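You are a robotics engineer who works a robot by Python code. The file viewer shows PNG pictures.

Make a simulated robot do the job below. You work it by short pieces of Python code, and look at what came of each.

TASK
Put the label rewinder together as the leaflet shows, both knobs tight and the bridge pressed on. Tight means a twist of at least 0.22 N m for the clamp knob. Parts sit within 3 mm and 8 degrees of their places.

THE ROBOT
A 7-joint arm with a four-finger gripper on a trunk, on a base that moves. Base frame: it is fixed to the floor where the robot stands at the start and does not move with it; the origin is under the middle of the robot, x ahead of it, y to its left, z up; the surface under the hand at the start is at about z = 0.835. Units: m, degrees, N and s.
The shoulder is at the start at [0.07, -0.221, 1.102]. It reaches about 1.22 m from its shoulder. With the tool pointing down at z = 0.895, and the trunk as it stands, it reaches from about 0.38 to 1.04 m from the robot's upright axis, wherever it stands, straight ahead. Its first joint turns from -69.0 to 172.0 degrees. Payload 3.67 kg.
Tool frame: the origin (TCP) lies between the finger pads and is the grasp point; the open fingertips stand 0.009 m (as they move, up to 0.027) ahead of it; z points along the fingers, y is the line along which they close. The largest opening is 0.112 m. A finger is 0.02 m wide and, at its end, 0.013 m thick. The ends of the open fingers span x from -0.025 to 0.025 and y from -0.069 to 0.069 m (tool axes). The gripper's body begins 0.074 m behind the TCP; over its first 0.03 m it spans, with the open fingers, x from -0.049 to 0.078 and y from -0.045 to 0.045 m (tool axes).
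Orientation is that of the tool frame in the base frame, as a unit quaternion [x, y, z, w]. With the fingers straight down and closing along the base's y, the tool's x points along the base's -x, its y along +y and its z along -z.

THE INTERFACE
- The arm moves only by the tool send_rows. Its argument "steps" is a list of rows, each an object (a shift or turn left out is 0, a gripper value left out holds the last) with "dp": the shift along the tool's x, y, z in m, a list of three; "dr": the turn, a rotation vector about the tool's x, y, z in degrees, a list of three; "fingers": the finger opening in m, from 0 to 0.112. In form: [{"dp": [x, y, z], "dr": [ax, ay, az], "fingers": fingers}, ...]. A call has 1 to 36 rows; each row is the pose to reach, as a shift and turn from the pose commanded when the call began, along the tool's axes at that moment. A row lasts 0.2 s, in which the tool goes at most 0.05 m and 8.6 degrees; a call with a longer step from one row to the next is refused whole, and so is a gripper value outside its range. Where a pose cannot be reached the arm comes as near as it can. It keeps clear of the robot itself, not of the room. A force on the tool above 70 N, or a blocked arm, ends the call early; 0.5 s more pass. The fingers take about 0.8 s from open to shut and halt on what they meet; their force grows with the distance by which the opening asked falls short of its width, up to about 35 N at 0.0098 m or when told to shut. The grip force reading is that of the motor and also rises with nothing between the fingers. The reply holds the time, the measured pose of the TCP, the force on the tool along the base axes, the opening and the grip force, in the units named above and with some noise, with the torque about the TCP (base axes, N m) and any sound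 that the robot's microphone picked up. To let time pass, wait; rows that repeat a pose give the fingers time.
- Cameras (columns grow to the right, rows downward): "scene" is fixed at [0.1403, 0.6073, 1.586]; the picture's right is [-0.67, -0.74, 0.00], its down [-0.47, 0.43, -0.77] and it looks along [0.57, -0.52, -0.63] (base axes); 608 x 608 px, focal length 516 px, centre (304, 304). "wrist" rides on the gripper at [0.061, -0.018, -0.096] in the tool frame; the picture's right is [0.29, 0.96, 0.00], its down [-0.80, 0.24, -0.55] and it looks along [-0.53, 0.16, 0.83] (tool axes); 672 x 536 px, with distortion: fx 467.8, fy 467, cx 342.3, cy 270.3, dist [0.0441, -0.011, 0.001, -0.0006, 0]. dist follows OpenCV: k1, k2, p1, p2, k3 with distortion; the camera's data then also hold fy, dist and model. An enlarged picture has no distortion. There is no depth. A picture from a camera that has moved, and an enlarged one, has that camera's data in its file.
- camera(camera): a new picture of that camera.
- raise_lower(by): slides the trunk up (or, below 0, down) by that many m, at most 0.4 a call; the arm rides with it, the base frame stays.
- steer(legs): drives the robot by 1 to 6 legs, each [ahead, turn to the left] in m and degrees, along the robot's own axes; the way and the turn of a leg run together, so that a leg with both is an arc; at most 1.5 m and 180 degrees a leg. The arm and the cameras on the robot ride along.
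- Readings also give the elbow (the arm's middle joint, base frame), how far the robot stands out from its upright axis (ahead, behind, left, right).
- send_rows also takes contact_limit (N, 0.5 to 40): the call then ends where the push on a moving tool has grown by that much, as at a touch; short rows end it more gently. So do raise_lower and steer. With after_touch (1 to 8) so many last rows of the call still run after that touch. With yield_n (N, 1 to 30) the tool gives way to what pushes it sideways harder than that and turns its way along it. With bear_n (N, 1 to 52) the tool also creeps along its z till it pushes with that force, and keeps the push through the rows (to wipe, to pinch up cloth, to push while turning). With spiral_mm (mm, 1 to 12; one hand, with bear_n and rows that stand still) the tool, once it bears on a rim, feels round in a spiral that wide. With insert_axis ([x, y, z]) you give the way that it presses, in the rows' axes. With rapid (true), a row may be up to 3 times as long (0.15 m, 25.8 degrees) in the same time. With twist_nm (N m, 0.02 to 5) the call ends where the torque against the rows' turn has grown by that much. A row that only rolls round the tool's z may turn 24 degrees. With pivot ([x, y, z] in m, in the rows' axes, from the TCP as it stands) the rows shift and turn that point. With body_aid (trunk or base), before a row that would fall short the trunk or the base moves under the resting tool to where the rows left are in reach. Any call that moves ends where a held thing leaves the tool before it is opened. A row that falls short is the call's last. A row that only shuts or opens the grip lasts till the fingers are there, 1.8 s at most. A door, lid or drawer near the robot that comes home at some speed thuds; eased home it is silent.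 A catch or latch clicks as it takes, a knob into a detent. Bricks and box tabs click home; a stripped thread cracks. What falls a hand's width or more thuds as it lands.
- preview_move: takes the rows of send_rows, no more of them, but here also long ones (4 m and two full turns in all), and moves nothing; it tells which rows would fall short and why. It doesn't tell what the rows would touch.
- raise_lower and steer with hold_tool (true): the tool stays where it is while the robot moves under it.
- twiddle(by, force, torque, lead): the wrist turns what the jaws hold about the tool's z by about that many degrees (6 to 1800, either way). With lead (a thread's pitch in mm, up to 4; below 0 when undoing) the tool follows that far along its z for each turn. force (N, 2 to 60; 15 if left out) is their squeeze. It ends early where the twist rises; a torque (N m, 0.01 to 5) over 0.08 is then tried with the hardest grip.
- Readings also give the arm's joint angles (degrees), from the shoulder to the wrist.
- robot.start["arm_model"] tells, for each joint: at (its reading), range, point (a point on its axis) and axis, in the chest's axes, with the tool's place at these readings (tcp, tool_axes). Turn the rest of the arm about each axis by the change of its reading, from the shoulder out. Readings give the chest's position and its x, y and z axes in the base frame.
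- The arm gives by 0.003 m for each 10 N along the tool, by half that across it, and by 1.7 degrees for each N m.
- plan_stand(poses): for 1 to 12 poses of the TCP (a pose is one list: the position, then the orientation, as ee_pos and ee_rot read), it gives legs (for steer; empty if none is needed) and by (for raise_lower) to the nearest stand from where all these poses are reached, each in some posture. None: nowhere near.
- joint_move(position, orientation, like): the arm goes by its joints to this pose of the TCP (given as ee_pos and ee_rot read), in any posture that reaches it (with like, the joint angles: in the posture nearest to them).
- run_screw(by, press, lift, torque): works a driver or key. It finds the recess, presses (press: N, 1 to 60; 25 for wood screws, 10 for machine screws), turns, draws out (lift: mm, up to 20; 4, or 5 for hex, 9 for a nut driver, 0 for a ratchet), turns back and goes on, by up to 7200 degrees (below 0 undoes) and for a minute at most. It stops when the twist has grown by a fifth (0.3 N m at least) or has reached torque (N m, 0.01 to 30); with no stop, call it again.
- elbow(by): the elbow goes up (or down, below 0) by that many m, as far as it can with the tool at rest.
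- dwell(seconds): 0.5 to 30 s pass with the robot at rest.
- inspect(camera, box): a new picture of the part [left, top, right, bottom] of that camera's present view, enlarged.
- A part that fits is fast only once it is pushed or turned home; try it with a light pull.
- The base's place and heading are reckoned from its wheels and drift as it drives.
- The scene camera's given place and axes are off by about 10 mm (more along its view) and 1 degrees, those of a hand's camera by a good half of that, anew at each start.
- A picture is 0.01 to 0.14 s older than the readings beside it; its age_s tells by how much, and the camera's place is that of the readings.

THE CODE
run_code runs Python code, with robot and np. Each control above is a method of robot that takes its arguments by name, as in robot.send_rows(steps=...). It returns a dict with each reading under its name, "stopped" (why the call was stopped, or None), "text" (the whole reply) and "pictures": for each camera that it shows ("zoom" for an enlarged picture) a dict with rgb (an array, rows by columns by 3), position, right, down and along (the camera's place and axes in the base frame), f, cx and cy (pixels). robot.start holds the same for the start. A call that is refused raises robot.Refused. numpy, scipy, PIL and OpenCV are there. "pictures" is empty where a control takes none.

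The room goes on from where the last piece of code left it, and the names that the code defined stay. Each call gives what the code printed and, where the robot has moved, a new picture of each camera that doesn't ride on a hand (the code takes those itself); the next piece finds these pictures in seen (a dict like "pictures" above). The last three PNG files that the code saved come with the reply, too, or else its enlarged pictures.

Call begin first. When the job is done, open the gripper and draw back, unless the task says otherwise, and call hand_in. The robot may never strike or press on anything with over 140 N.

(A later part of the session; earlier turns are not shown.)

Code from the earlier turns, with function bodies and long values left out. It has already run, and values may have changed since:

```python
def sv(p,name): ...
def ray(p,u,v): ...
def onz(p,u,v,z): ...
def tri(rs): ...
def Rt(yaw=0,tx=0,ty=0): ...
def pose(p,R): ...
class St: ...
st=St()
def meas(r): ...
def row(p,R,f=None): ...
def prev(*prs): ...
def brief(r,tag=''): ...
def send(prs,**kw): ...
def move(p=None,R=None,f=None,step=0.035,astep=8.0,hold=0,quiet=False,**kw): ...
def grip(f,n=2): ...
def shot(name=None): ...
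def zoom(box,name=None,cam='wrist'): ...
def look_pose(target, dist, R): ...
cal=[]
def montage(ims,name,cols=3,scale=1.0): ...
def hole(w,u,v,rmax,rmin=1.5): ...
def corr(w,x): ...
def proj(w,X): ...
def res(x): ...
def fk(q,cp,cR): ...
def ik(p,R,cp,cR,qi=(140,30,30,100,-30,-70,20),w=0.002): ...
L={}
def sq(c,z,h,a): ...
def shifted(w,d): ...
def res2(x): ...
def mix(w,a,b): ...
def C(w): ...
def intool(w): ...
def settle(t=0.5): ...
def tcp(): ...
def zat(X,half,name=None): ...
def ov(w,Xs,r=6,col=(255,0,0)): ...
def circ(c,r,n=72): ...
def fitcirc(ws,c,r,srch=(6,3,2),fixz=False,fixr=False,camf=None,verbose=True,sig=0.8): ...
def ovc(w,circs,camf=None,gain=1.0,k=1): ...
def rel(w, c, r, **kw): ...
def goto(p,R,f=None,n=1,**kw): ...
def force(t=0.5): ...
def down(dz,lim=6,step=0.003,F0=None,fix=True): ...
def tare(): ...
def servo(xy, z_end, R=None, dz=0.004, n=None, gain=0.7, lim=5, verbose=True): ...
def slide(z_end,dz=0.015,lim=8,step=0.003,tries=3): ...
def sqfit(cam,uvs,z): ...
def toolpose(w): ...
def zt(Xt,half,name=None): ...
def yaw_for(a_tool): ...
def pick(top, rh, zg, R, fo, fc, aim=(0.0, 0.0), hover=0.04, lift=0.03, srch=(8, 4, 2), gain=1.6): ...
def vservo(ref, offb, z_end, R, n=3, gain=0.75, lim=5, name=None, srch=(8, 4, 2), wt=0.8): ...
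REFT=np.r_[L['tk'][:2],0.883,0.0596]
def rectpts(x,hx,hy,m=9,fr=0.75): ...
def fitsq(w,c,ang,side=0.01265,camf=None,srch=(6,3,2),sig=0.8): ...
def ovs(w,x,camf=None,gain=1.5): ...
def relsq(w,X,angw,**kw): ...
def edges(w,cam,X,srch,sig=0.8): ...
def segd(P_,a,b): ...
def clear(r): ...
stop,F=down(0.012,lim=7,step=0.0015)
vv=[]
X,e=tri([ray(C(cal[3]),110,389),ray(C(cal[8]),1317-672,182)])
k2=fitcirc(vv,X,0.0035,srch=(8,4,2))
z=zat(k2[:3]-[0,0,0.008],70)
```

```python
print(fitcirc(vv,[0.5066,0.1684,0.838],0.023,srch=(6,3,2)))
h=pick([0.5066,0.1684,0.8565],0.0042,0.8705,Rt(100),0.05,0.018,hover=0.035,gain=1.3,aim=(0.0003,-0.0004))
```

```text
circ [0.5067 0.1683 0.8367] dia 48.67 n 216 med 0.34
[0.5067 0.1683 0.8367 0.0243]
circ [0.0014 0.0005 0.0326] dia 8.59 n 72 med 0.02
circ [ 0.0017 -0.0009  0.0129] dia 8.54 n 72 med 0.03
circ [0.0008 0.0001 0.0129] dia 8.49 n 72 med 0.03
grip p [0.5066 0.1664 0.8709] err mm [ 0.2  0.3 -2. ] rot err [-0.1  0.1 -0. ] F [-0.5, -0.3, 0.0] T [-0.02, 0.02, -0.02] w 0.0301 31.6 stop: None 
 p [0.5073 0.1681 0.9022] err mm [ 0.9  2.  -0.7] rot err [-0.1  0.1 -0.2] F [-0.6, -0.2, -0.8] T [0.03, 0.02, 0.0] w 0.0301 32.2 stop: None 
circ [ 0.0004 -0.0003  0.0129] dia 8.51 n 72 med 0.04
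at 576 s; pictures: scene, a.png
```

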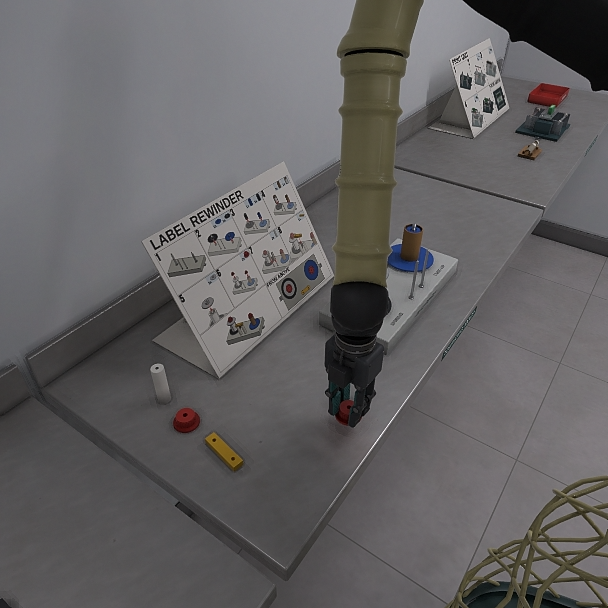

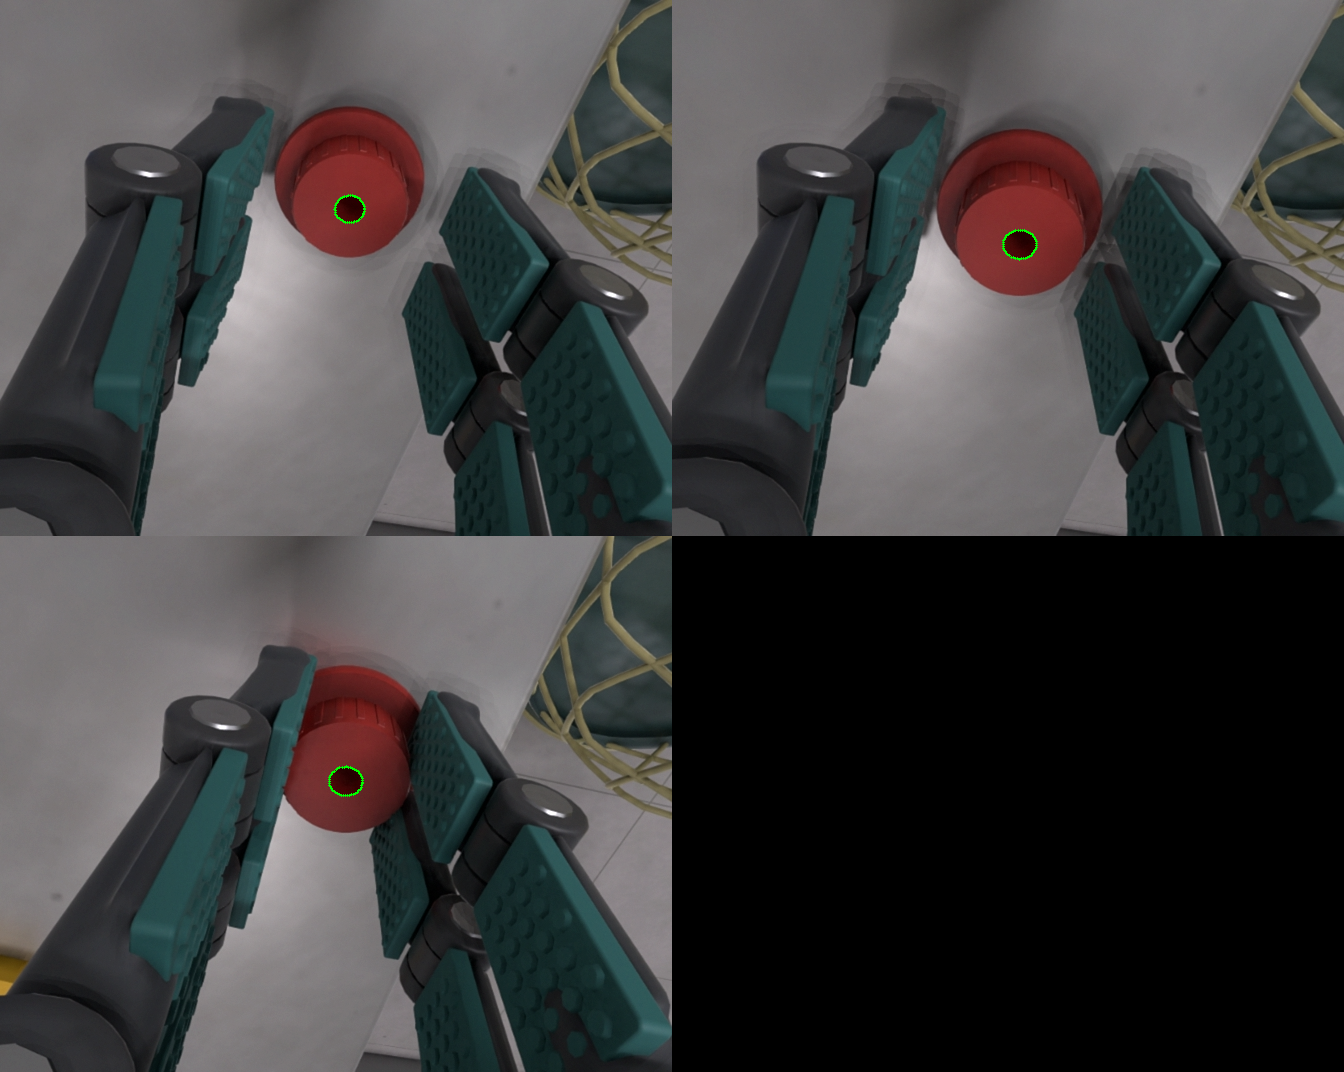

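```python
move((st.p[0],st.p[1],1.07)); r=move((0.70,-0.10,1.075),Rt(100)); print(r['joint angles'])
r=move((*L['tk'][:2],1.06),Rt(100)); print(r['joint angles'],r['elbow'])
j7=r['joint angles'][6]; yaw=min(100+(j7+140),190); print(yaw)
R=Rt(yaw); offb=np.array([0.0004,-0.0003,0.035])
r=move(np.r_[L['tk'][:2],1.04]-R.apply([*offb[:2],0]),R); print(r['joint angles'])
if not vservo(REFT,offb,L['tk'][2]+offb[2]+0.002,R,n=5,name='a.png',gain=0.7):
    tare(); stop,F=down(0.008,lim=3,step=0.001); print(tcp()[0])
zoom([370,170,470,270],'b.png',cam='scene')
```

```text
p [0.5046 0.1675 1.0657] err mm [-1.8  1.4 -4.3] rot err [-0.1  0.1 -0. ] F [-0.2, 0.4, -0.2] T [0.02, 0.0, -0.01] w 0.0301 32.1 stop: None 
 p [ 0.7004 -0.0996  1.0752] err mm [0.4 0.4 0.2] rot err [-0.1 -0.2 -0. ] F [-0.1, -1.5, -0.4] T [-0.03, 0.02, 0.03] w 0.0301 31.9 stop: None 
[151.2, 50.6, 1.6, 123.9, -73.9, -46.2, -31.8]
 p [ 0.7423 -0.2845  1.0598] err mm [ 1.7 -0.2 -0.2] rot err [-0.1 -0.2 -0. ] F [-0.6, 0.0, -0.2] T [0.0, -0.01, 0.05] w 0.0301 32.1 stop: None 
[163.7, 50.4, -25.3, 116.8, -62.6, -38.4, -60.4] [0.4786, -0.4547, 1.646]
179.6
 p [ 0.7414 -0.2837  1.0394] err mm [ 1.2  0.9 -0.6] rot err [-0.5 -0.1 -0.1] F [0.0, 0.0, -0.1] T [0.01, 0.0, 0.0] w 0.0301 31.8 stop: None 
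[160.6, 50.7, -24.6, 116.5, -63.9, -36.1, -138.7]
  z 1.0388 vis [-0.81  0.09] read [-1.88 -0.02] [-0.3  -0.12 -0.26]
  z 1.0316 vis [-0.2  -0.17] read [-0.32 -0.13] [-0.31 -0.13  0.25]
  z 1.0293 vis [ 1.13 -0.17] read [0.97 0.44] [0.01 0.38 0.24]
  z 1.0238 vis [1.01 0.15] read [0.91 0.52] [ 0.07 -0.05 -0.1 ]
  z 1.0199 vis [ 0.58 -1.08] read [-0.45 -0.45] [ 0.14 -0.11 -0.01]
  z 1.0131 vis [-0.45 -0.11] read [-1.31  1.28] [ 0.09 -0.12 -0.09]
tare [-0.1 -0.4  0.5] [ 0.    0.01 -0.02]
 p [ 0.7418 -0.2862  1.0141] err mm [0. 0. 0.] rot err [0. 0. 0.] F [-0.2, 0.1, -0.1] T [0.02, 0.02, -0.03] w 0.0301 31.1 stop: stopped in row 3: the force on the tool changed by as much as was asked; the commanded pose now lies on the row's line, as far along as the tool got 
down z 1.0141 [0.7418, -0.2862] F [-1.4  1.3 -0.7] T [0.05 0.04 0.03] w 0.0301 STOP []
[ 0.7414 -0.2858  1.0127]
at 597 s; pictures: scene, a.png, b.png
```

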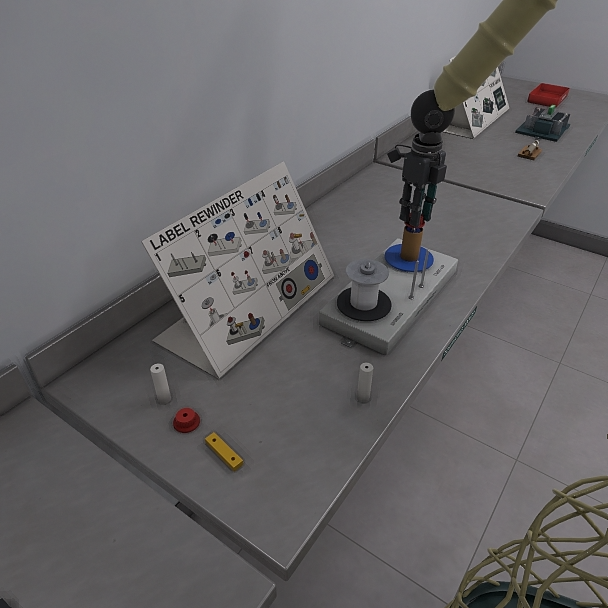

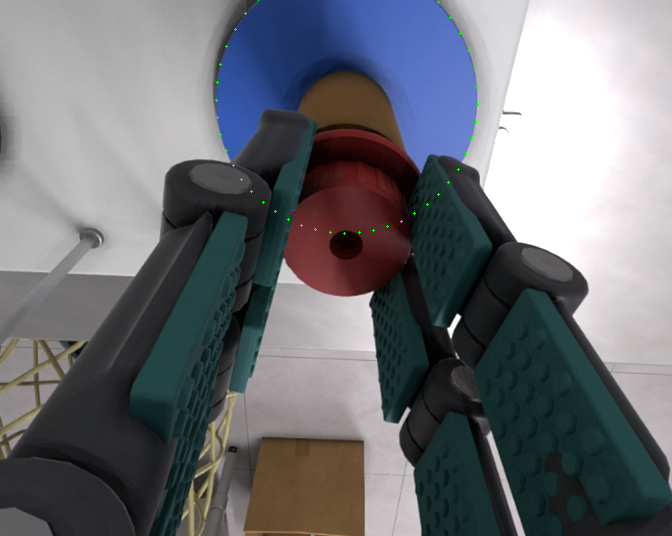

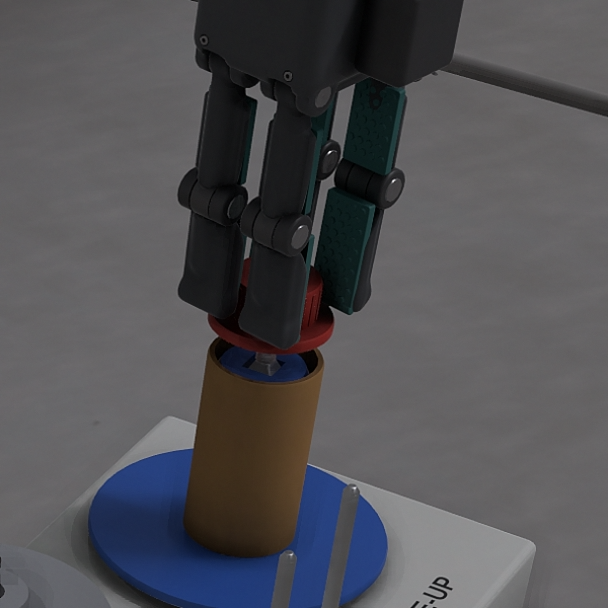

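```python
def visoff(ref,offb):
    settle(); w=shot(); pm,Rm=toolpose(w)
    x=fitcirc([w],ref[:3],ref[3],fixr=True,fixz=True,srch=(8,4,2),verbose=False); b=pm+Rm.apply(offb)
    x2=fitcirc([w],x[:3],ref[3],fixr=True,srch=(3,2),verbose=False)
    print('z %.4f'%pm[2],'vis',np.round((x[:2]-b[:2])*1000,2),'freez',np.round((x2[:2]-b[:2])*1000,2),'gap %.4f'%(b[2]-x2[2]),'read',np.round((ref[:2]-b[:2])*1000,2),np.round(Rm.apply([0,0,1])[:2]*57.3,2),'F',st.r.get('mean force'),'T',st.r['wrist_torque'])
    return x[:2]-b[:2]
e=visoff(REFT,offb)
r=send([(st.p,st.R)]*8,bear_n=5); print(r['text'])
e=visoff(REFT,offb)
zoom([385,200,445,260],'b.png',cam='scene')
```

```text
z 1.0127 vis [-0.84  0.53] freez [-0.93  0.54] gap 0.0939 read [-1.22  1.08] [0.06 0.16] F [0.2, 0.52, 0.9] T [-0.01, 0.03, 0.02]
time: 599.1
ee_pos: [0.7401, -0.2851, 1.0036]
ee_rot: [1.0, -0.005, 0.0, -0.001]
ft_force: [-1.5, 1.1, 3.5]
mean force: [-0.43, 0.62, 0.56]
wrist_torque: [0.02, 0.06, -0.03]
gripper_width: 0.0301
finger_force: 31.7
joint angles: [156.0, 52.0, -23.3, 115.4, -65.7, -33.1, -137.5]
elbow: [0.5151, -0.447, 1.6197]
joints allow a turn about the tool's z of: [360.0, -40.0]
trunk travel left (down, up): [-0.798, 0.042]
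robot x, y, heading: [-0.001, -0.0014, 29.8]
stands out: [0.588, 0.28, 0.3, 0.727]
chest position: [0.0004, -0.0, 1.352]
chest axes: [[0.8693, 0.4943, 0.0], [-0.4943, 0.8693, 0.0004], [0.0002, -0.0003, 1.0]]
z 1.0039 vis [-0.12 -0.12] freez [-0.33 -0.15] gap 0.0850 read [0.01 0.74] [-0.02  0.07] F [-1.51, 2.02, 3.91] T [-0.01, 0.02, 0.0]
at 600 s; pictures: scene, b.png
```

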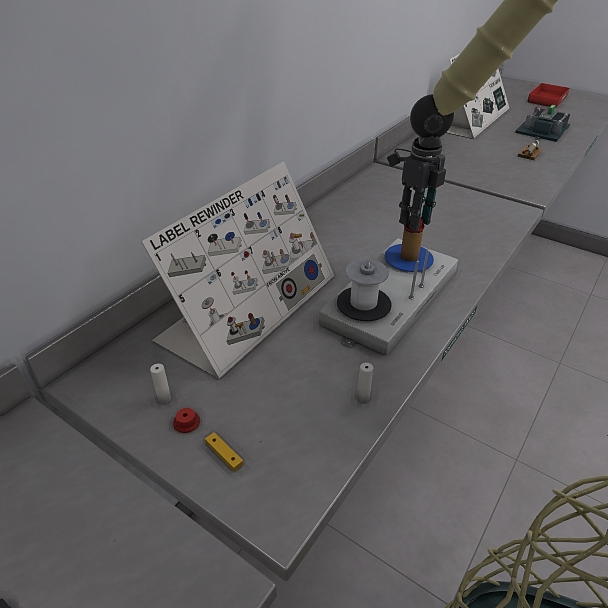

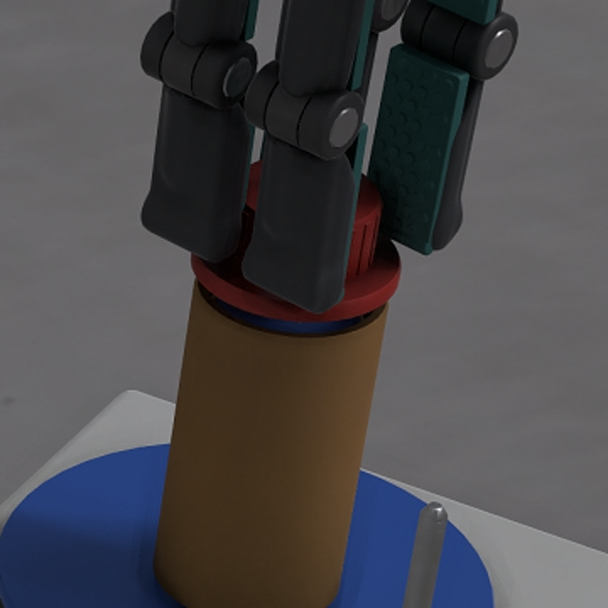

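```python
def roll(deg,per=12,dz=0,**kw):
    n=int(np.ceil(abs(deg)/per))
    rows=[{'dp':[0,0,dz*(i+1)/n],'dr':[0,0,deg*(i+1)/n]} for i in range(n)]
    r=robot.send_rows(steps=rows,**kw); st.r=r; st.p,st.R=meas(r); return r
move(st.p+[-0.0002,0.0003,0],hold=1,quiet=True)
r=roll(170,per=10,bear_n=5,twist_nm=0.15); print(r['text']); e=visoff(REFT,offb)
if not r['stopped']:
    r=roll(120,per=10,bear_n=5,twist_nm=0.15); print(r['text']); e=visoff(REFT,offb)
zoom([385,200,445,260],'b.png',cam='scene'); shot('a.png')
```

```text
time: 603.9
ee_pos: [0.7409, -0.2857, 1.003]
ee_rot: [-0.088, 0.996, 0.0, 0.002]
ft_force: [-2.8, -1.6, 3.1]
wrist_torque: [-0.01, 0.0, 0.08]
gripper_width: 0.0301
finger_force: 31.9
joint angles: [140.3, 29.0, -31.7, 115.6, 3.8, -16.6, -26.0]
elbow: [0.5706, -0.2392, 1.6741]
joints allow a turn about the tool's z of: [250.0, -210.0]
trunk travel left (down, up): [-0.798, 0.042]
robot x, y, heading: [-0.001, -0.0014, 29.8]
stands out: [0.57, 0.28, 0.3, 0.68]
chest position: [0.0002, 0.0002, 1.3519]
chest axes: [[0.8693, 0.4942, 0.0], [-0.4942, 0.8693, 0.0002], [0.0001, -0.0001, 1.0]]
z 1.0032 vis [0.77 0.09] freez [0.77 0.09] gap 0.0852 read [1.01 1.17] [0.21 0.04] F [-2.94, -0.54, 4.31] T [0.06, 0.01, 0.03]
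time: 607.2
ee_pos: [0.7413, -0.2853, 1.0026]
ee_rot: [0.819, 0.574, 0.0, 0.001]
ft_force: [-1.3, 0.7, 3.0]
wrist_torque: [0.02, 0.01, 0.05]
gripper_width: 0.0301
finger_force: 31.9
joint angles: [129.4, 15.0, -40.0, 115.4, 55.3, -26.7, 50.2]
elbow: [0.5948, -0.0967, 1.6423]
joints allow a turn about the tool's z of: [130.0, -330.0]
trunk travel left (down, up): [-0.798, 0.042]
robot x, y, heading: [-0.001, -0.0014, 29.8]
stands out: [0.579, 0.28, 0.3, 0.668]
chest position: [0.0001, -0.0004, 1.3514]
chest axes: [[0.8694, 0.4941, -0.0002], [-0.4941, 0.8694, 0.0], [0.0001, 0.0001, 1.0]]
z 1.0021 vis [ 0.1  -0.45] freez [ 0.11 -0.41] gap 0.0845 read [-0.52 -0.17] [-0.08 -0.06] F [-1.49, 0.71, 3.67] T [0.06, 0.0, 0.02]
at 608 s; pictures: scene, b.png, a.png
```

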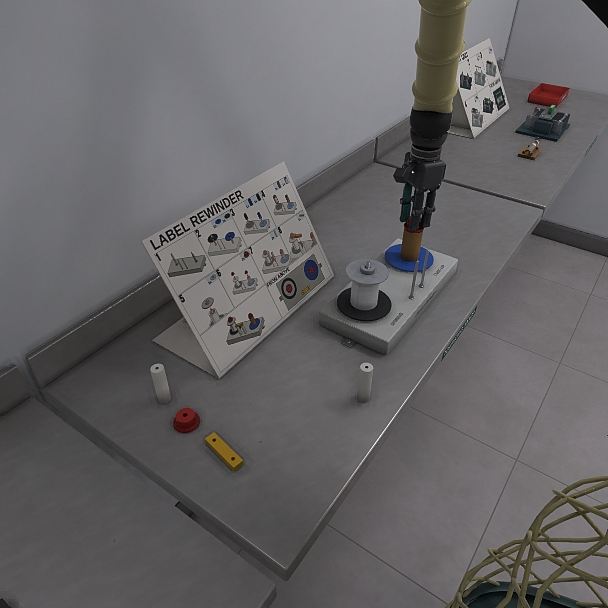

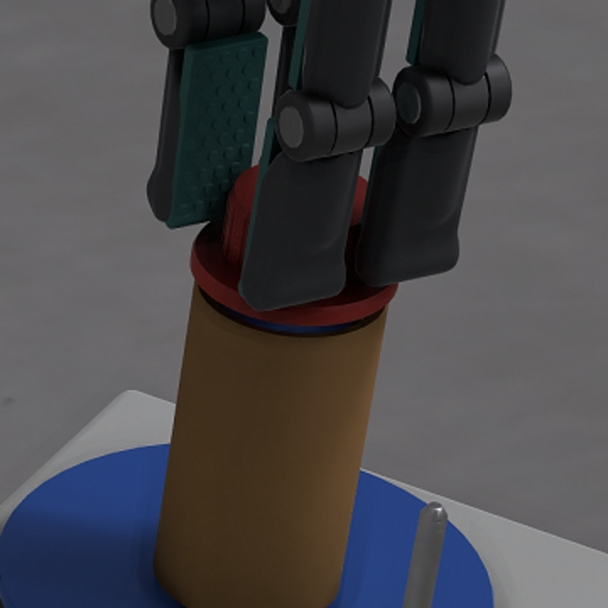

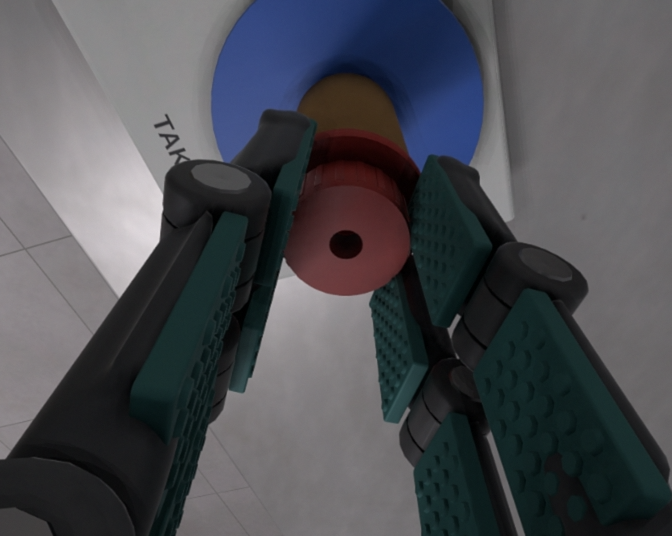

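```python
r=move(st.p+[0,0,0.003],step=0.001,contact_limit=9,hold=1); print(force(),tcp()[0])
r=move(st.p-[0,0,0.0015],step=0.001,hold=1); print(force())
def stroke(back=240,fwd=240,tw=0.15,ref=REFT,per=10):
    grip(0.043,2)
    r=roll(-back,per=20); print('back',r['stopped'],r['joint angles'],r['ee_pos'])
    settle(); w=shot(); pm,Rm=toolpose(w)
    ct=fitcirc([w],[0.0003,-0.0003,0.0129],0.00425,camf=intool,fixz=True,srch=(12,4,2))
    d=np.array([ct[0]-0.0003,ct[1]+0.0003,0])
    if 0.0007<np.linalg.norm(d)<0.004: move(st.p+0.8*st.R.apply(d),hold=1,quiet=True)
    send([(st.p,st.R,0.034)]); grip(0.018,2)
    F,Tq=force()
    if np.linalg.norm(F[:2])>2: move(st.p+np.r_[np.clip(F[:2]*0.00013,-.001,.001),0],hold=1,quiet=True)
    r=roll(fwd,per=per,bear_n=4,twist_nm=tw); brief(r,'turn'); print(r['joint angles'])
    print([l for l in r['text'].split('\n') if ':' not in l[:25] or 'sound' in l.lower()])
    return r
r=stroke(); e=visoff(REFT,offb)
zoom([385,200,445,260],'b.png',cam='scene')
```

```text
p [ 0.7414 -0.2854  1.0026] err mm [ 0.1 -0.1 -3. ] rot err [ 0.1  0.2 -0.5] F [-2.9, 1.2, -4.8] T [0.0, -0.03, 0.02] w 0.0301 31.5 stop: None 
(array([-2. ,  0.9, -4.1]), array([-0.04, -0.03, -0.01])) [ 0.7413 -0.2847  1.0021]
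 p [ 0.7413 -0.2854  1.0026] err mm [ 0.  -0.1 -1.5] rot err [ 0.1  0.2 -0.6] F [-2.5, 0.9, -2.1] T [-0.03, -0.02, 0.02] w 0.0301 31.6 stop: None 
(array([-3.7,  1.7, -1.7]), array([0.01, 0.  , 0.05]))
grip p [ 0.7411 -0.2833  1.0034] err mm [-0.2  2.  -0.7] rot err [ 0.1  0.2 -0.6] F [-0.7, 0.0, -0.2] T [-0.01, -0.02, 0.0] w 0.0428 0.0 stop: None 
back None [150.2, 43.9, -25.4, 115.3, -51.5, -25.2, -97.9] [0.7417, -0.2842, 1.0016]
circ [-0.0006 -0.      0.0129] dia 8.52 n 72 med 0.09
grip p [ 0.7405 -0.2843  1.0028] err mm [-0.6 -0.5  1.2] rot err [-0.1  0.2 -0.5] F [-1.3, -0.4, -0.1] T [0.01, 0.0, 0.07] w 0.0307 35.0 stop: None 
turn p [ 0.7413 -0.2848  1.0027] err mm [0. 0. 0.] rot err [0. 0. 0.] F [-4.4, -0.7, 3.0] T [0.01, 0.05, 0.04] w 0.0302 34.6 stop: None 
[129.7, 15.6, -39.5, 115.3, 54.4, -26.1, 51.3]
["joints allow a turn about the tool's z of: [130.0, -330.0]", 'trunk travel left (down, up): [-0.798, 0.042]']
z 1.0023 vis [0.18 0.01] freez [ 0.17 -0.15] gap 0.0832 read [-0.78  0.26] [-0.01 -0.01] F [-3.79, -0.86, 3.52] T [0.02, 0.05, 0.03]
at 623 s; pictures: scene, b.png
```

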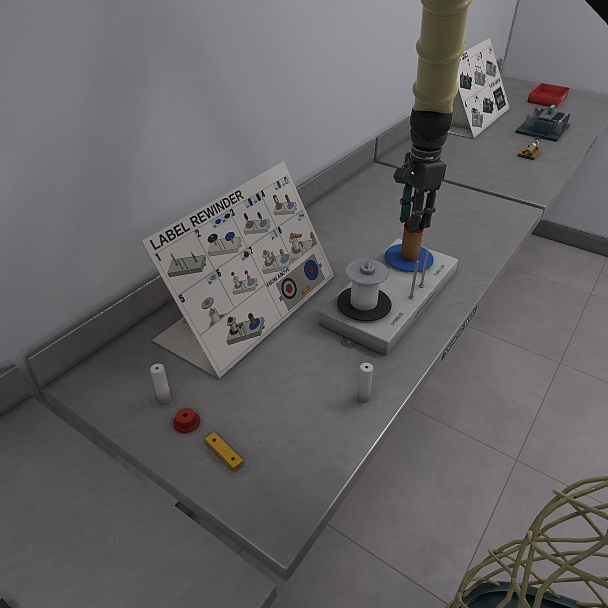

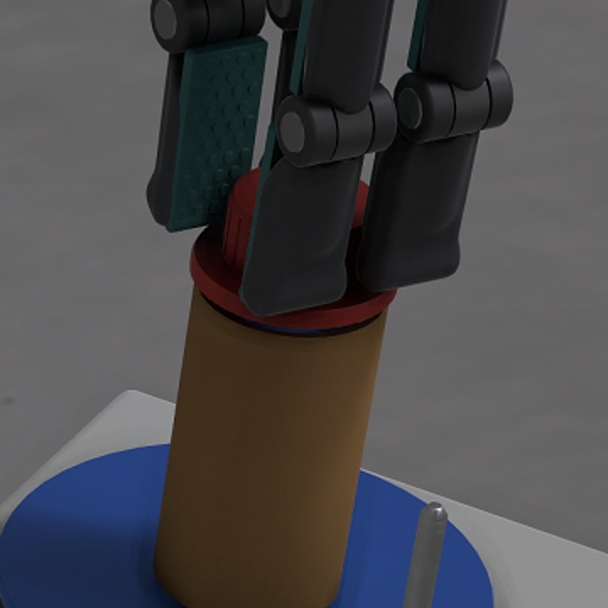

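```python
for k in range(3):
    r=stroke(back=240,fwd=240,per=7,tw=0.13); e=visoff(REFT,offb)
    if r['stopped']: break
print(r['text'])
zoom([385,200,445,260],'b.png',cam='scene')
```

```text
grip p [ 0.7416 -0.2852  1.0027] err mm [ 0.3 -0.4  0. ] rot err [ 0.   0.  -0.2] F [-0.2, 0.1, -0.4] T [0.0, -0.02, 0.0] w 0.0423 0.1 stop: None 
back None [150.4, 44.5, -25.2, 115.4, -53.0, -25.2, -96.9] [0.7413, -0.2844, 0.9987]
circ [-0.0001  0.0005  0.0129] dia 8.63 n 72 med 0.06
grip p [ 0.7398 -0.2843  1.0016] err mm [-0.8  0.2  2.9] rot err [ 0.   0.1 -0.3] F [1.6, 0.1, -0.6] T [0.02, -0.02, 0.02] w 0.0316 35.3 stop: None 
turn p [ 0.7401 -0.2844  0.9997] err mm [0. 0. 0.] rot err [0. 0. 0.] F [1.9, -1.6, 3.2] T [-0.02, 0.0, 0.02] w 0.0316 34.7 stop: None 
[130.0, 16.0, -39.2, 115.4, 53.6, -25.2, 51.8]
["joints allow a turn about the tool's z of: [130.0, -330.0]", 'trunk travel left (down, up): [-0.798, 0.042]']
z 0.9999 vis [ 0.16 -0.07] freez [ 0.15 -0.07] gap 0.0818 read [ 0.29 -0.82] [ 0.05 -0.14] F [1.29, -1.71, 4.22] T [-0.04, 0.02, 0.01]
grip p [ 0.7402 -0.2847  0.9997] err mm [ 0.1 -0.3  0. ] rot err [ 0.1  0.2 -0. ] F [0.0, -0.5, -0.1] T [0.0, 0.02, 0.01] w 0.0427 0.1 stop: None 
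back None [150.5, 45.2, -24.7, 115.4, -54.6, -25.7, -95.2] [0.7412, -0.283, 0.998]
circ [0.0001 0.0027 0.0129] dia 8.65 n 72 med 0.09
grip p [ 0.7392 -0.2844  0.9981] err mm [-0.  -0.   0.1] rot err [ 0.1 -0.  -0. ] F [2.4, 1.4, 1.1] T [0.03, -0.01, 0.0] w 0.0299 34.6 stop: None 
turn p [ 0.7393 -0.2851  0.9985] err mm [0. 0. 0.] rot err [0. 0. 0.] F [1.2, 1.5, 4.2] T [0.0, 0.03, -0.01] w 0.0299 34.8 stop: None 
[130.6, 17.0, -38.6, 115.5, 52.2, -24.1, 52.2]
["joints allow a turn about the tool's z of: [130.0, -330.0]", 'trunk travel left (down, up): [-0.798, 0.042]']
z 0.9981 vis [0.2  0.06] freez [0.22 0.13] gap 0.0804 read [ 0.91 -0.18] [ 0.34 -0.08] F [2.51, 1.79, 3.5] T [0.04, 0.03, 0.07]
grip p [ 0.7398 -0.2855  0.9982] err mm [ 0.5 -0.4 -0.3] rot err [ 0.2  0.1 -0.4] F [0.4, 0.6, 0.3] T [0.02, 0.0, 0.0] w 0.043 0.0 stop: None 
back None [150.7, 45.5, -24.9, 115.6, -56.1, -25.5, -94.2] [0.7398, -0.2852, 0.997]
circ [-0.0004 -0.0008  0.0129] dia 8.80 n 72 med 0.06
grip p [ 0.7386 -0.2837  0.9975] err mm [-1.1  0.8  0.5] rot err [-0.1  0.2 -0.5] F [2.3, -1.2, 1.9] T [-0.06, -0.05, -0.04] w 0.0305 35.1 stop: None 
turn p [ 0.7407 -0.2844  0.9966] err mm [0. 0. 0.] rot err [0. 0. 0.] F [3.9, -4.3, 4.1] T [0.04, 0.03, 0.02] w 0.0305 35.0 stop: None 
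[130.5, 17.1, -38.3, 115.3, 51.4, -24.0, 53.5]
["joints allow a turn about the tool's z of: [130.0, -330.0]", 'trunk travel left (down, up): [-0.798, 0.042]']
z 0.9969 vis [0.15 0.31] freez [0.14 0.2 ] gap 0.0784 read [-0.06  0.22] [ 0.04 -0.3 ] F [2.75, -3.37, 4.74] T [0.0, 0.03, 0.03]
time: 670.1
ee_pos: [0.7407, -0.2844, 0.9966]
ee_rot: [0.82, 0.572, -0.001, 0.002]
ft_force: [3.9, -4.3, 4.1]
wrist_torque: [0.04, 0.03, 0.02]
gripper_width: 0.0305
finger_force: 35.0
joint angles: [130.5, 17.1, -38.3, 115.3, 51.4, -24.0, 53.5]
elbow: [0.5989, -0.1176, 1.6425]
joints allow a turn about the tool's z of: [130.0, -330.0]
trunk travel left (down, up): [-0.798, 0.042]
robot x, y, heading: [-0.0009, -0.0014, 29.8]
stands out: [0.572, 0.28, 0.3, 0.669]
chest position: [0.0012, -0.0008, 1.3491]
chest axes: [[0.8694, 0.4942, -0.0002], [-0.4942, 0.8694, 0.0005], [0.0004, -0.0004, 1.0]]
at 671 s; pictures: scene, b.png
```

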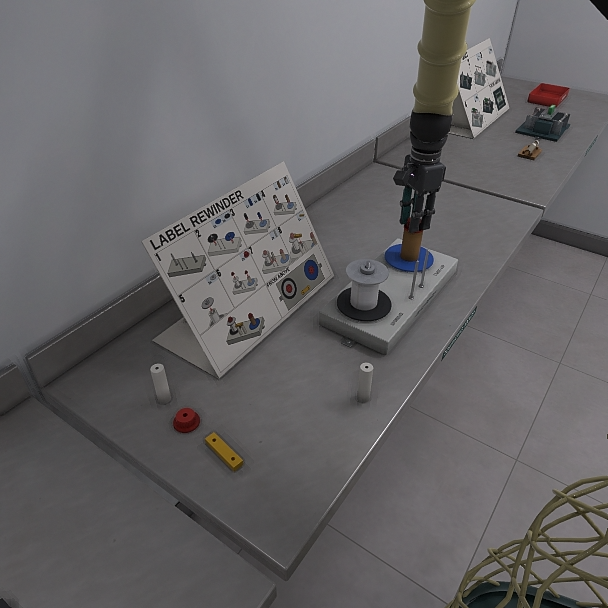

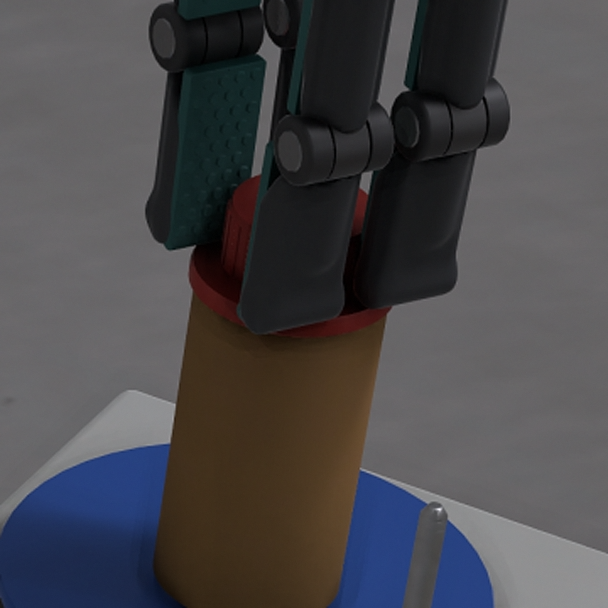

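```python
def stroke(back=240,fwd=240,tw=0.13,per=7):
    send([(st.p,st.R,0.043)]*2); move(st.p+[0,0,0.003],quiet=True)
    r=roll(-back,per=20)
    settle(); w=shot(); pm,Rm=toolpose(w)
    ct=fitcirc([w],[0.0003,-0.0003,0.013],0.00425,camf=intool,fixz=True,srch=(14,5,2),verbose=False)
    ct=fitcirc([w],ct[:3],0.00425,camf=intool,fixr=True,srch=(3,2),verbose=False); print('knob in tool',ct[:3],'top z %.4f'%(pm[2]-ct[2]))
    d=np.array([ct[0]-0.0003,ct[1]+0.0003,ct[2]-0.0135])
    if 0.0007<np.linalg.norm(d)<0.006: move(st.p+0.8*st.R.apply(d),hold=1,quiet=True)
    send([(st.p,st.R,0.034)]); send([(st.p,st.R,0.018)]*2)
    F,Tq=force()
    if np.linalg.norm(F[:2])>2: move(st.p+np.r_[np.clip(F[:2]*0.00013,-.001,.001),0],hold=1,quiet=True)
    R_before=meas(st.r)[1]
    r=roll(fwd,per=per,dz=0.001*fwd/360,twist_nm=tw); brief(r,'turn'); print('turned %.0f'%((R_before.inv()*meas(r)[1]).as_rotvec(degrees=True)[2]%360),r['joint angles'])
    print([l for l in r['text'].split('\n') if any(k in l.lower() for k in ('sound','hear','crack','click'))])
    return r
for k in range(2):
    r=stroke()
    if r['stopped']: break
print(r['text']); print(force())
zoom([385,200,445,260],'b.png',cam='scene')
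```

```text
knob in tool [0.0019 0.0001 0.0123] top z 0.9867
turn p [ 0.7397 -0.2843  0.9973] err mm [0. 0. 0.] rot err [0. 0. 0.] F [-2.5, 0.8, -0.3] T [0.01, -0.03, 0.04] w 0.0299 35.2 stop: None 
turned 240 [131.1, 17.5, -38.2, 115.5, 50.8, -23.6, 53.8]
[]
knob in tool [-0.0013 -0.0008  0.0158] top z 0.9844
turn p [ 0.7406 -0.2835  0.9989] err mm [0. 0. 0.] rot err [0. 0. 0.] F [1.6, 0.2, 1.6] T [0.05, -0.11, -0.24] w 0.0317 35.3 stop: stopped in row 10: the torque grew by the amount asked; the commanded pose is now the measured one 
turned 64 [144.9, 36.4, -28.1, 115.4, -29.8, -18.6, -50.9]
[]
time: 697.3
ee_pos: [0.7406, -0.2835, 0.9989]
ee_rot: [-0.538, 0.843, 0.0, 0.001]
ft_force: [1.6, 0.2, 1.6]
wrist_torque: [0.05, -0.11, -0.24]
gripper_width: 0.0317
finger_force: 35.3
joint angles: [144.9, 36.4, -28.1, 115.4, -29.8, -18.6, -50.9]
elbow: [0.5582, -0.3097, 1.667]
joints allow a turn about the tool's z of: [310.0, -150.0]
trunk travel left (down, up): [-0.798, 0.042]
robot x, y, heading: [-0.0009, -0.0014, 29.8]
stands out: [0.566, 0.28, 0.3, 0.687]
chest position: [0.0006, -0.0015, 1.349]
chest axes: [[0.8693, 0.4943, -0.0003], [-0.4943, 0.8693, 0.0008], [0.0006, -0.0005, 1.0]]
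stopped in row 10: the torque grew by the amount asked; the commanded pose is now the measured one
(array([ 1.8,  0.3, -0.2]), array([-0.08,  0.13, -0.08]))
at 698 s; pictures: scene, b.png
```

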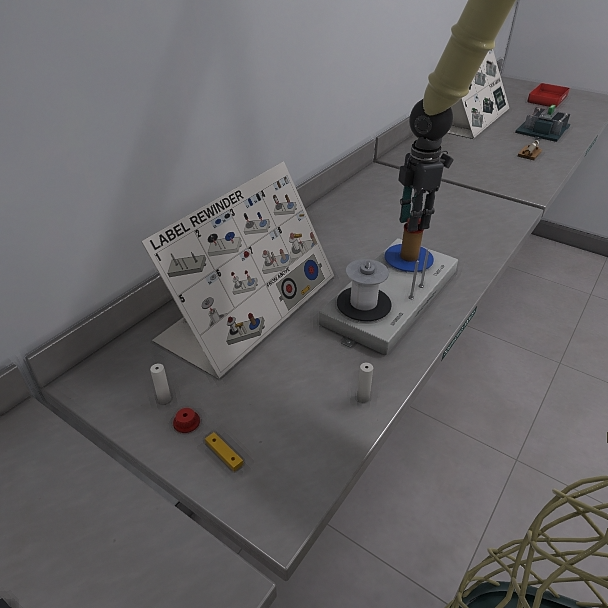

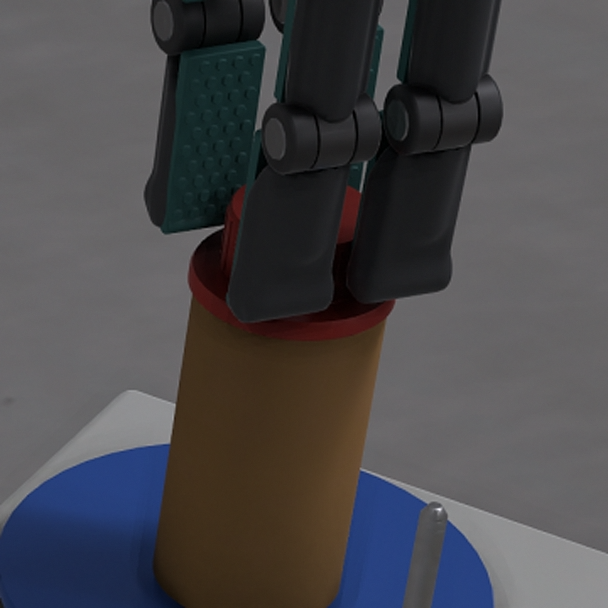

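```python
def tz(n=3): return np.mean([settle(0.5)['wrist_torque'][2] for i in range(n)])
def tighten(goal=0.33,maxdeg=40,stepd=1.0):
    Rb=meas(st.r)[1]; tot=0
    while tot<maxdeg:
        r=robot.send_rows(steps=[{'dr':[0,0,stepd/2]},{'dr':[0,0,stepd]}]); tot+=stepd; st.r=r
        t=tz(2); print('cmd %.1f meas %.1f Tz %.3f (first %.2f)'%(tot,(Rb.inv()*meas(st.r)[1]).as_rotvec(degrees=True)[2],t,r['wrist_torque'][2]),st.r['ft_force'],[l for l in r['text'].split('\n') if any(k in l.lower() for k in ('sound','hear','crack','click'))])
        if t>=goal: break
    st.p,st.R=meas(st.r); return t
t=tighten(0.32,maxdeg=14)
```

```text
cmd 1.0 meas 0.6 Tz 0.175 (first 0.27) [0.7, -1.1, 6.1] []
cmd 2.0 meas 1.4 Tz 0.175 (first 0.23) [0.9, 0.9, 1.1] []
cmd 3.0 meas 2.6 Tz 0.190 (first 0.29) [1.5, 0.5, 0.9] []
cmd 4.0 meas 3.7 Tz 0.170 (first 0.23) [2.4, 1.5, 1.2] []
cmd 5.0 meas 4.6 Tz 0.095 (first 0.07) [-3.2, 0.8, 0.4] []
cmd 6.0 meas 5.3 Tz 0.170 (first 0.30) [-3.1, 2.9, -0.3] []
cmd 7.0 meas 6.5 Tz 0.100 (first 0.22) [-2.1, 0.8, -0.1] []
cmd 8.0 meas 7.5 Tz 0.095 (first 0.21) [-0.3, 1.3, 5.6] []
cmd 9.0 meas 8.4 Tz 0.085 (first 0.30) [2.1, 1.4, 3.7] []
cmd 10.0 meas 9.4 Tz 0.180 (first 0.26) [0.0, 3.9, 0.3] []
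cmd 11.0 meas 10.3 Tz 0.230 (first 0.36) [0.2, -1.4, 0.9] []
cmd 12.0 meas 11.6 Tz 0.040 (first 0.30) [3.0, -0.2, -0.3] []
cmd 13.0 meas 12.5 Tz 0.090 (first 0.36) [1.9, -1.2, -0.4] []
cmd 14.0 meas 13.6 Tz 0.095 (first 0.17) [2.0, -1.2, 2.3] []
at 720 s; pictures: scene
```

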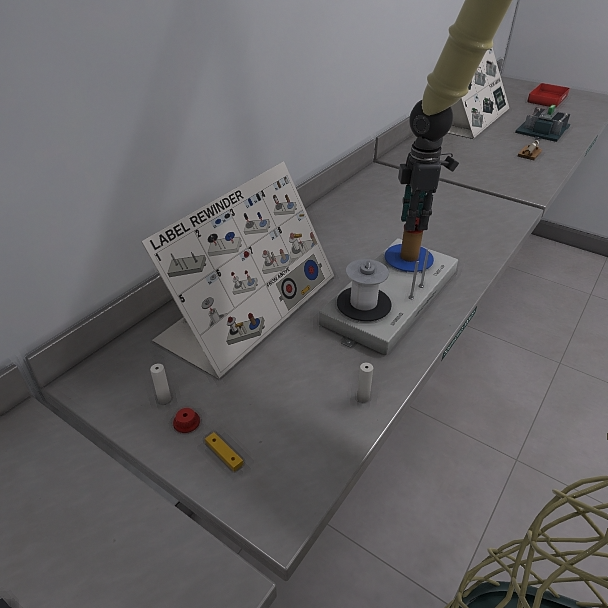

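```python
settle(); t0=tz(3); z1=zt([0.012,0,0.018],60); s1=zoom([385,215,435,275],cam='scene'); Rb=meas(st.r)[1]
r=roll(10,per=1,twist_nm=max(0.05,0.40-t0)); print(t0,r['stopped'],r['wrist_torque'],(Rb.inv()*meas(r)[1]).as_rotvec(degrees=True))
print([settle(0.5)['wrist_torque'][2] for i in range(5)],(Rb.inv()*meas(st.r)[1]).as_rotvec(degrees=True))
z2=zt([0.012,0,0.018],60); s2_=zoom([385,215,435,275],cam='scene')
g=lambda z,k=2.0: np.clip(z['rgb']*k,0,255).astype(np.uint8)
montage([g(z1),g(z2),g(s1),g(s2_)],'a.png',2)
```

```text
0.02 None [-0.03, -0.02, 0.05] [-0.1021 -0.0275 10.0107]
[-0.02, 0.03, -0.01, -0.01, 0.02] [ 0.1046  0.0726 10.1176]
at 727 s; pictures: scene, a.png
```

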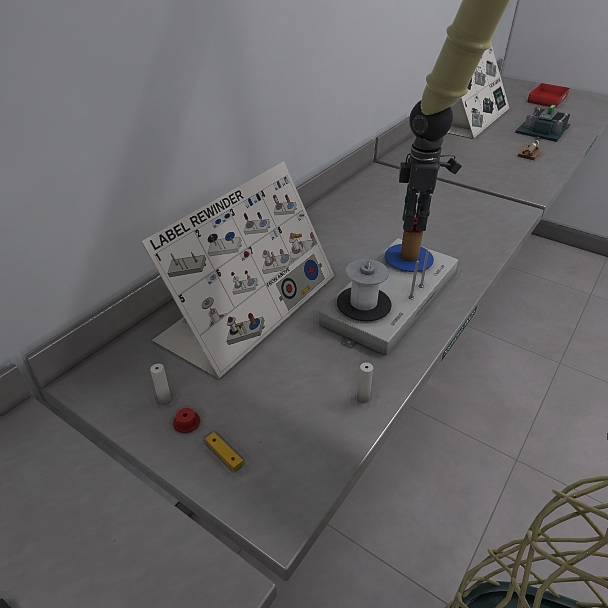

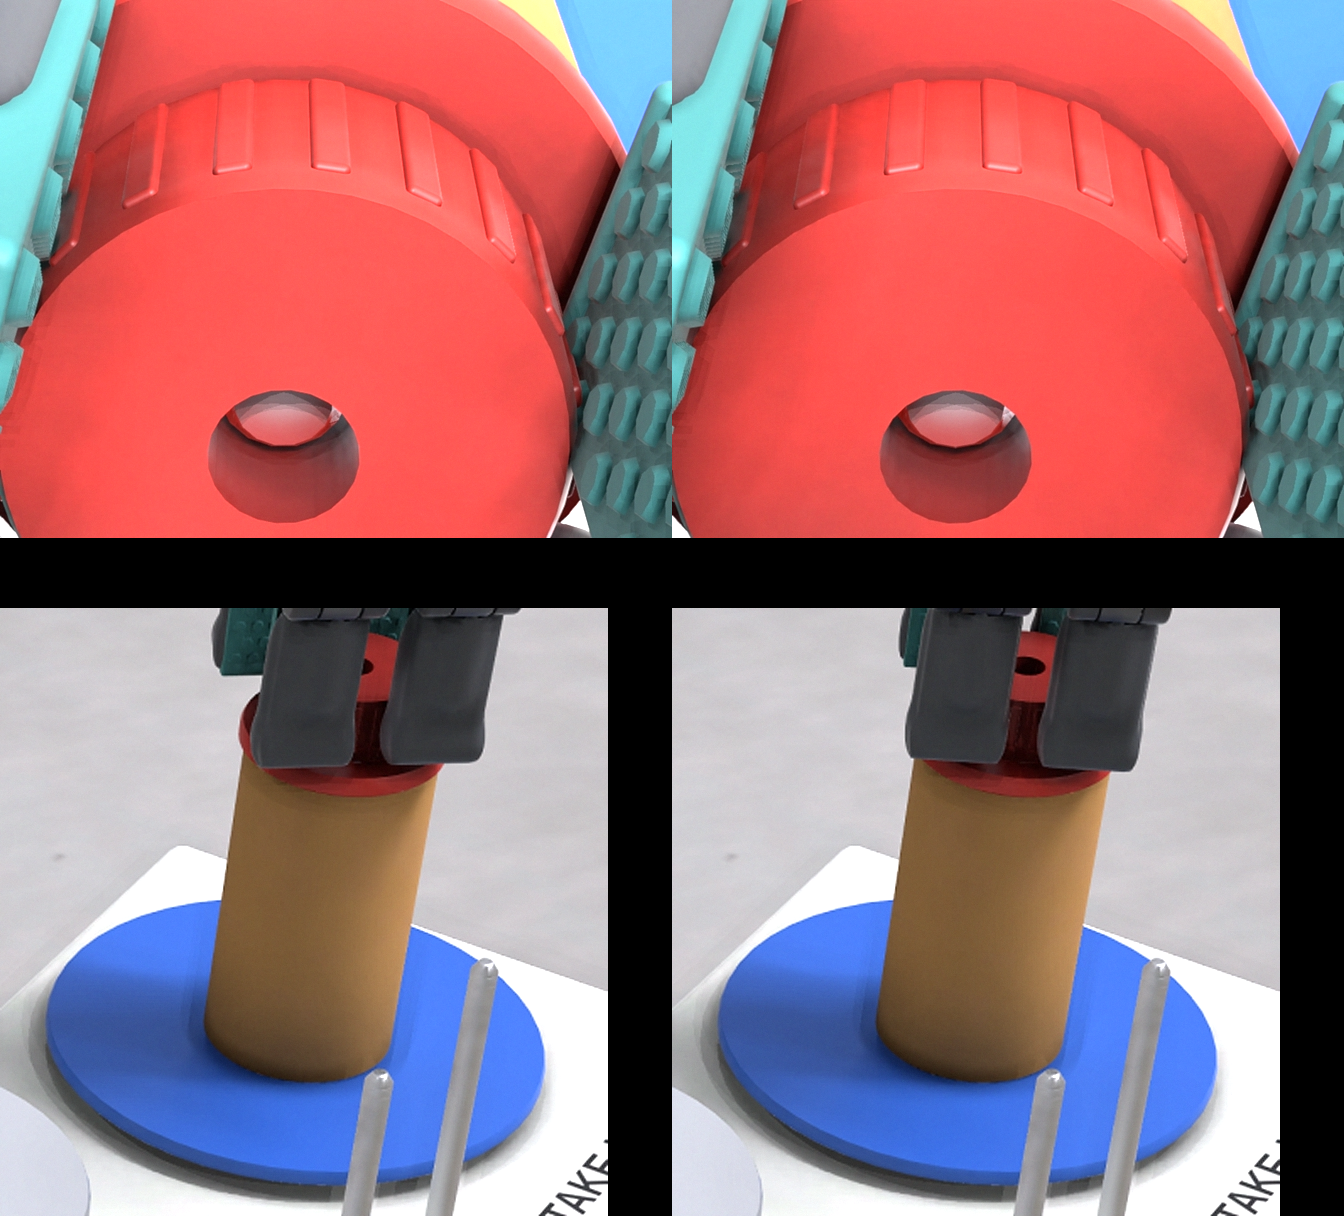

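```python
def probe(lim,deg=6,per=1):
    t0=tz(3); Rb=meas(st.r)[1]
    r=roll(deg,per=per,twist_nm=lim)
    extra=[l for l in r['text'].split('\n') if any(k in l.lower() for k in ('sound','hear','crack','click'))]
    print('lim',lim,'t0 %.3f'%t0,'turned %.1f'%(Rb.inv()*meas(r)[1]).as_rotvec(degrees=True)[2],'Tz end',r['wrist_torque'][2],'F',r['ft_force'],r['stopped'],extra)
    return r
for lim in (0.15,0.22,0.28,0.34):
    r=probe(lim,deg=5)
    if not r['stopped']: break
```

```text
lim 0.15 t0 0.010 turned 2.6 Tz end -0.1 F [0.6, -0.9, 0.3] stopped in row 5: the torque grew by the amount asked; the commanded pose is now the measured one []
lim 0.22 t0 -0.053 turned 0.4 Tz end -0.05 F [0.4, 0.4, 1.6] stopped in row 2: the torque grew by the amount asked; the commanded pose is now the measured one []
lim 0.28 t0 -0.093 turned 0.5 Tz end -0.17 F [0.4, -1.2, 0.3] stopped in row 3: the torque grew by the amount asked; the commanded pose is now the measured one []
lim 0.34 t0 -0.010 turned 1.8 Tz end -0.22 F [0.5, -0.5, -0.6] stopped in row 4: the torque grew by the amount asked; the commanded pose is now the measured one []
at 737 s; pictures: scene
```

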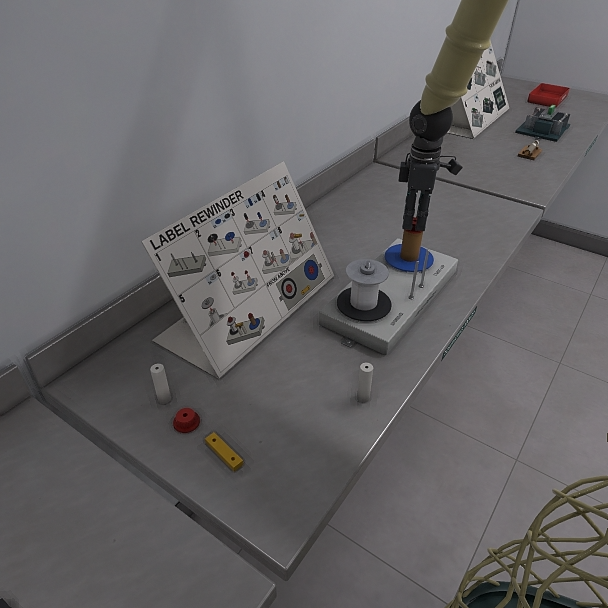

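```python
r=probe(0.6,deg=3)
grip(0.046,3); move(st.p+[0,0,0.035],step=0.01,hold=1); settle(); w0=shot()
x=fitcirc([w0],np.r_[L['tk'][:2],0.986],0.00425,fixr=True); 
r=move(np.r_[st.p[:2],1.08],Rt(12)); print(r['joint angles'])
r=move((0.69,0.0,1.09),Rt(12)); print(r['joint angles'],r['elbow'])
r=move((0.68,0.37,1.03),Rt(12),f=0.05); print(r['joint angles'],r['elbow'])
r=move((0.70,0.378,0.96),Rt(12),hold=1); print(r['joint angles'],r['elbow']); settle(); w=shot()
k1=fitcirc([w],[0.7064,0.3794,0.8565],0.00425,fixz=True,srch=(8,4,2))
montage([ovc(w0,[x]),ovc(w,[k1])],'a.png',2)
```

```text
lim 0.6 t0 -0.167 turned 1.7 Tz end 0.48 F [1.0, -1.1, -0.2] None []
grip p [ 0.7421 -0.2825  0.9993] err mm [-0.2  1.3  0.1] rot err [ 0.  -0.  -1.1] F [0.3, -0.2, -0.1] T [-0.01, 0.01, 0.0] w 0.0454 0.0 stop: None 
 p [ 0.7406 -0.2835  1.0333] err mm [-1.7  0.3 -0.9] rot err [ 0.  -0.  -1.1] F [-0.9, 0.3, 0.5] T [0.0, 0.01, 0.01] w 0.0454 0.0 stop: None 
circ [ 0.7394 -0.2847  0.9856] dia 8.50 n 72 med 0.05
 p [ 0.7401 -0.2854  1.0785] err mm [-2.2 -1.6 -1.5] rot err [ 0.  -0.2 -1.1] F [-0.2, -0.8, -0.1] T [0.01, 0.01, -0.01] w 0.0454 0.0 stop: None 
[149.5, 26.5, -34.4, 117.2, -4.3, -23.1, -19.6]
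 p [0.6933 0.0001 1.0903] err mm [3.3 0.1 0.3] rot err [-0.1 -0.2 -1.1] F [0.5, -0.5, -0.4] T [-0.02, 0.02, -0.01] w 0.0454 0.1 stop: None 
[143.7, 5.0, -11.9, 122.4, 8.2, -21.1, -1.4] [0.4885, -0.0356, 1.7459]
 p [0.6911 0.372  1.0299] err mm [11.1  2.  -0.1] rot err [ 0.  -0.2 -1.1] F [0.1, -0.3, -0.1] T [-0.01, 0.02, 0.0] w 0.0498 0.0 stop: None 
[127.7, -14.8, 7.4, 92.1, 5.2, -34.2, 30.7] [0.4662, 0.1705, 1.629]
 p [0.71   0.3793 0.9596] err mm [10.   1.3 -0.4] rot err [ 0.  -0.2 -1.1] F [0.7, -0.5, -0.2] T [0.01, 0.0, 0.02] w 0.0498 0.1 stop: None 
[119.8, -15.1, 5.4, 86.4, 4.8, -32.3, 30.5] [0.4953, 0.1846, 1.5656]
circ [0.7064 0.379  0.8565] dia 8.47 n 72 med 0.03
at 753 s; pictures: scene, a.png
```

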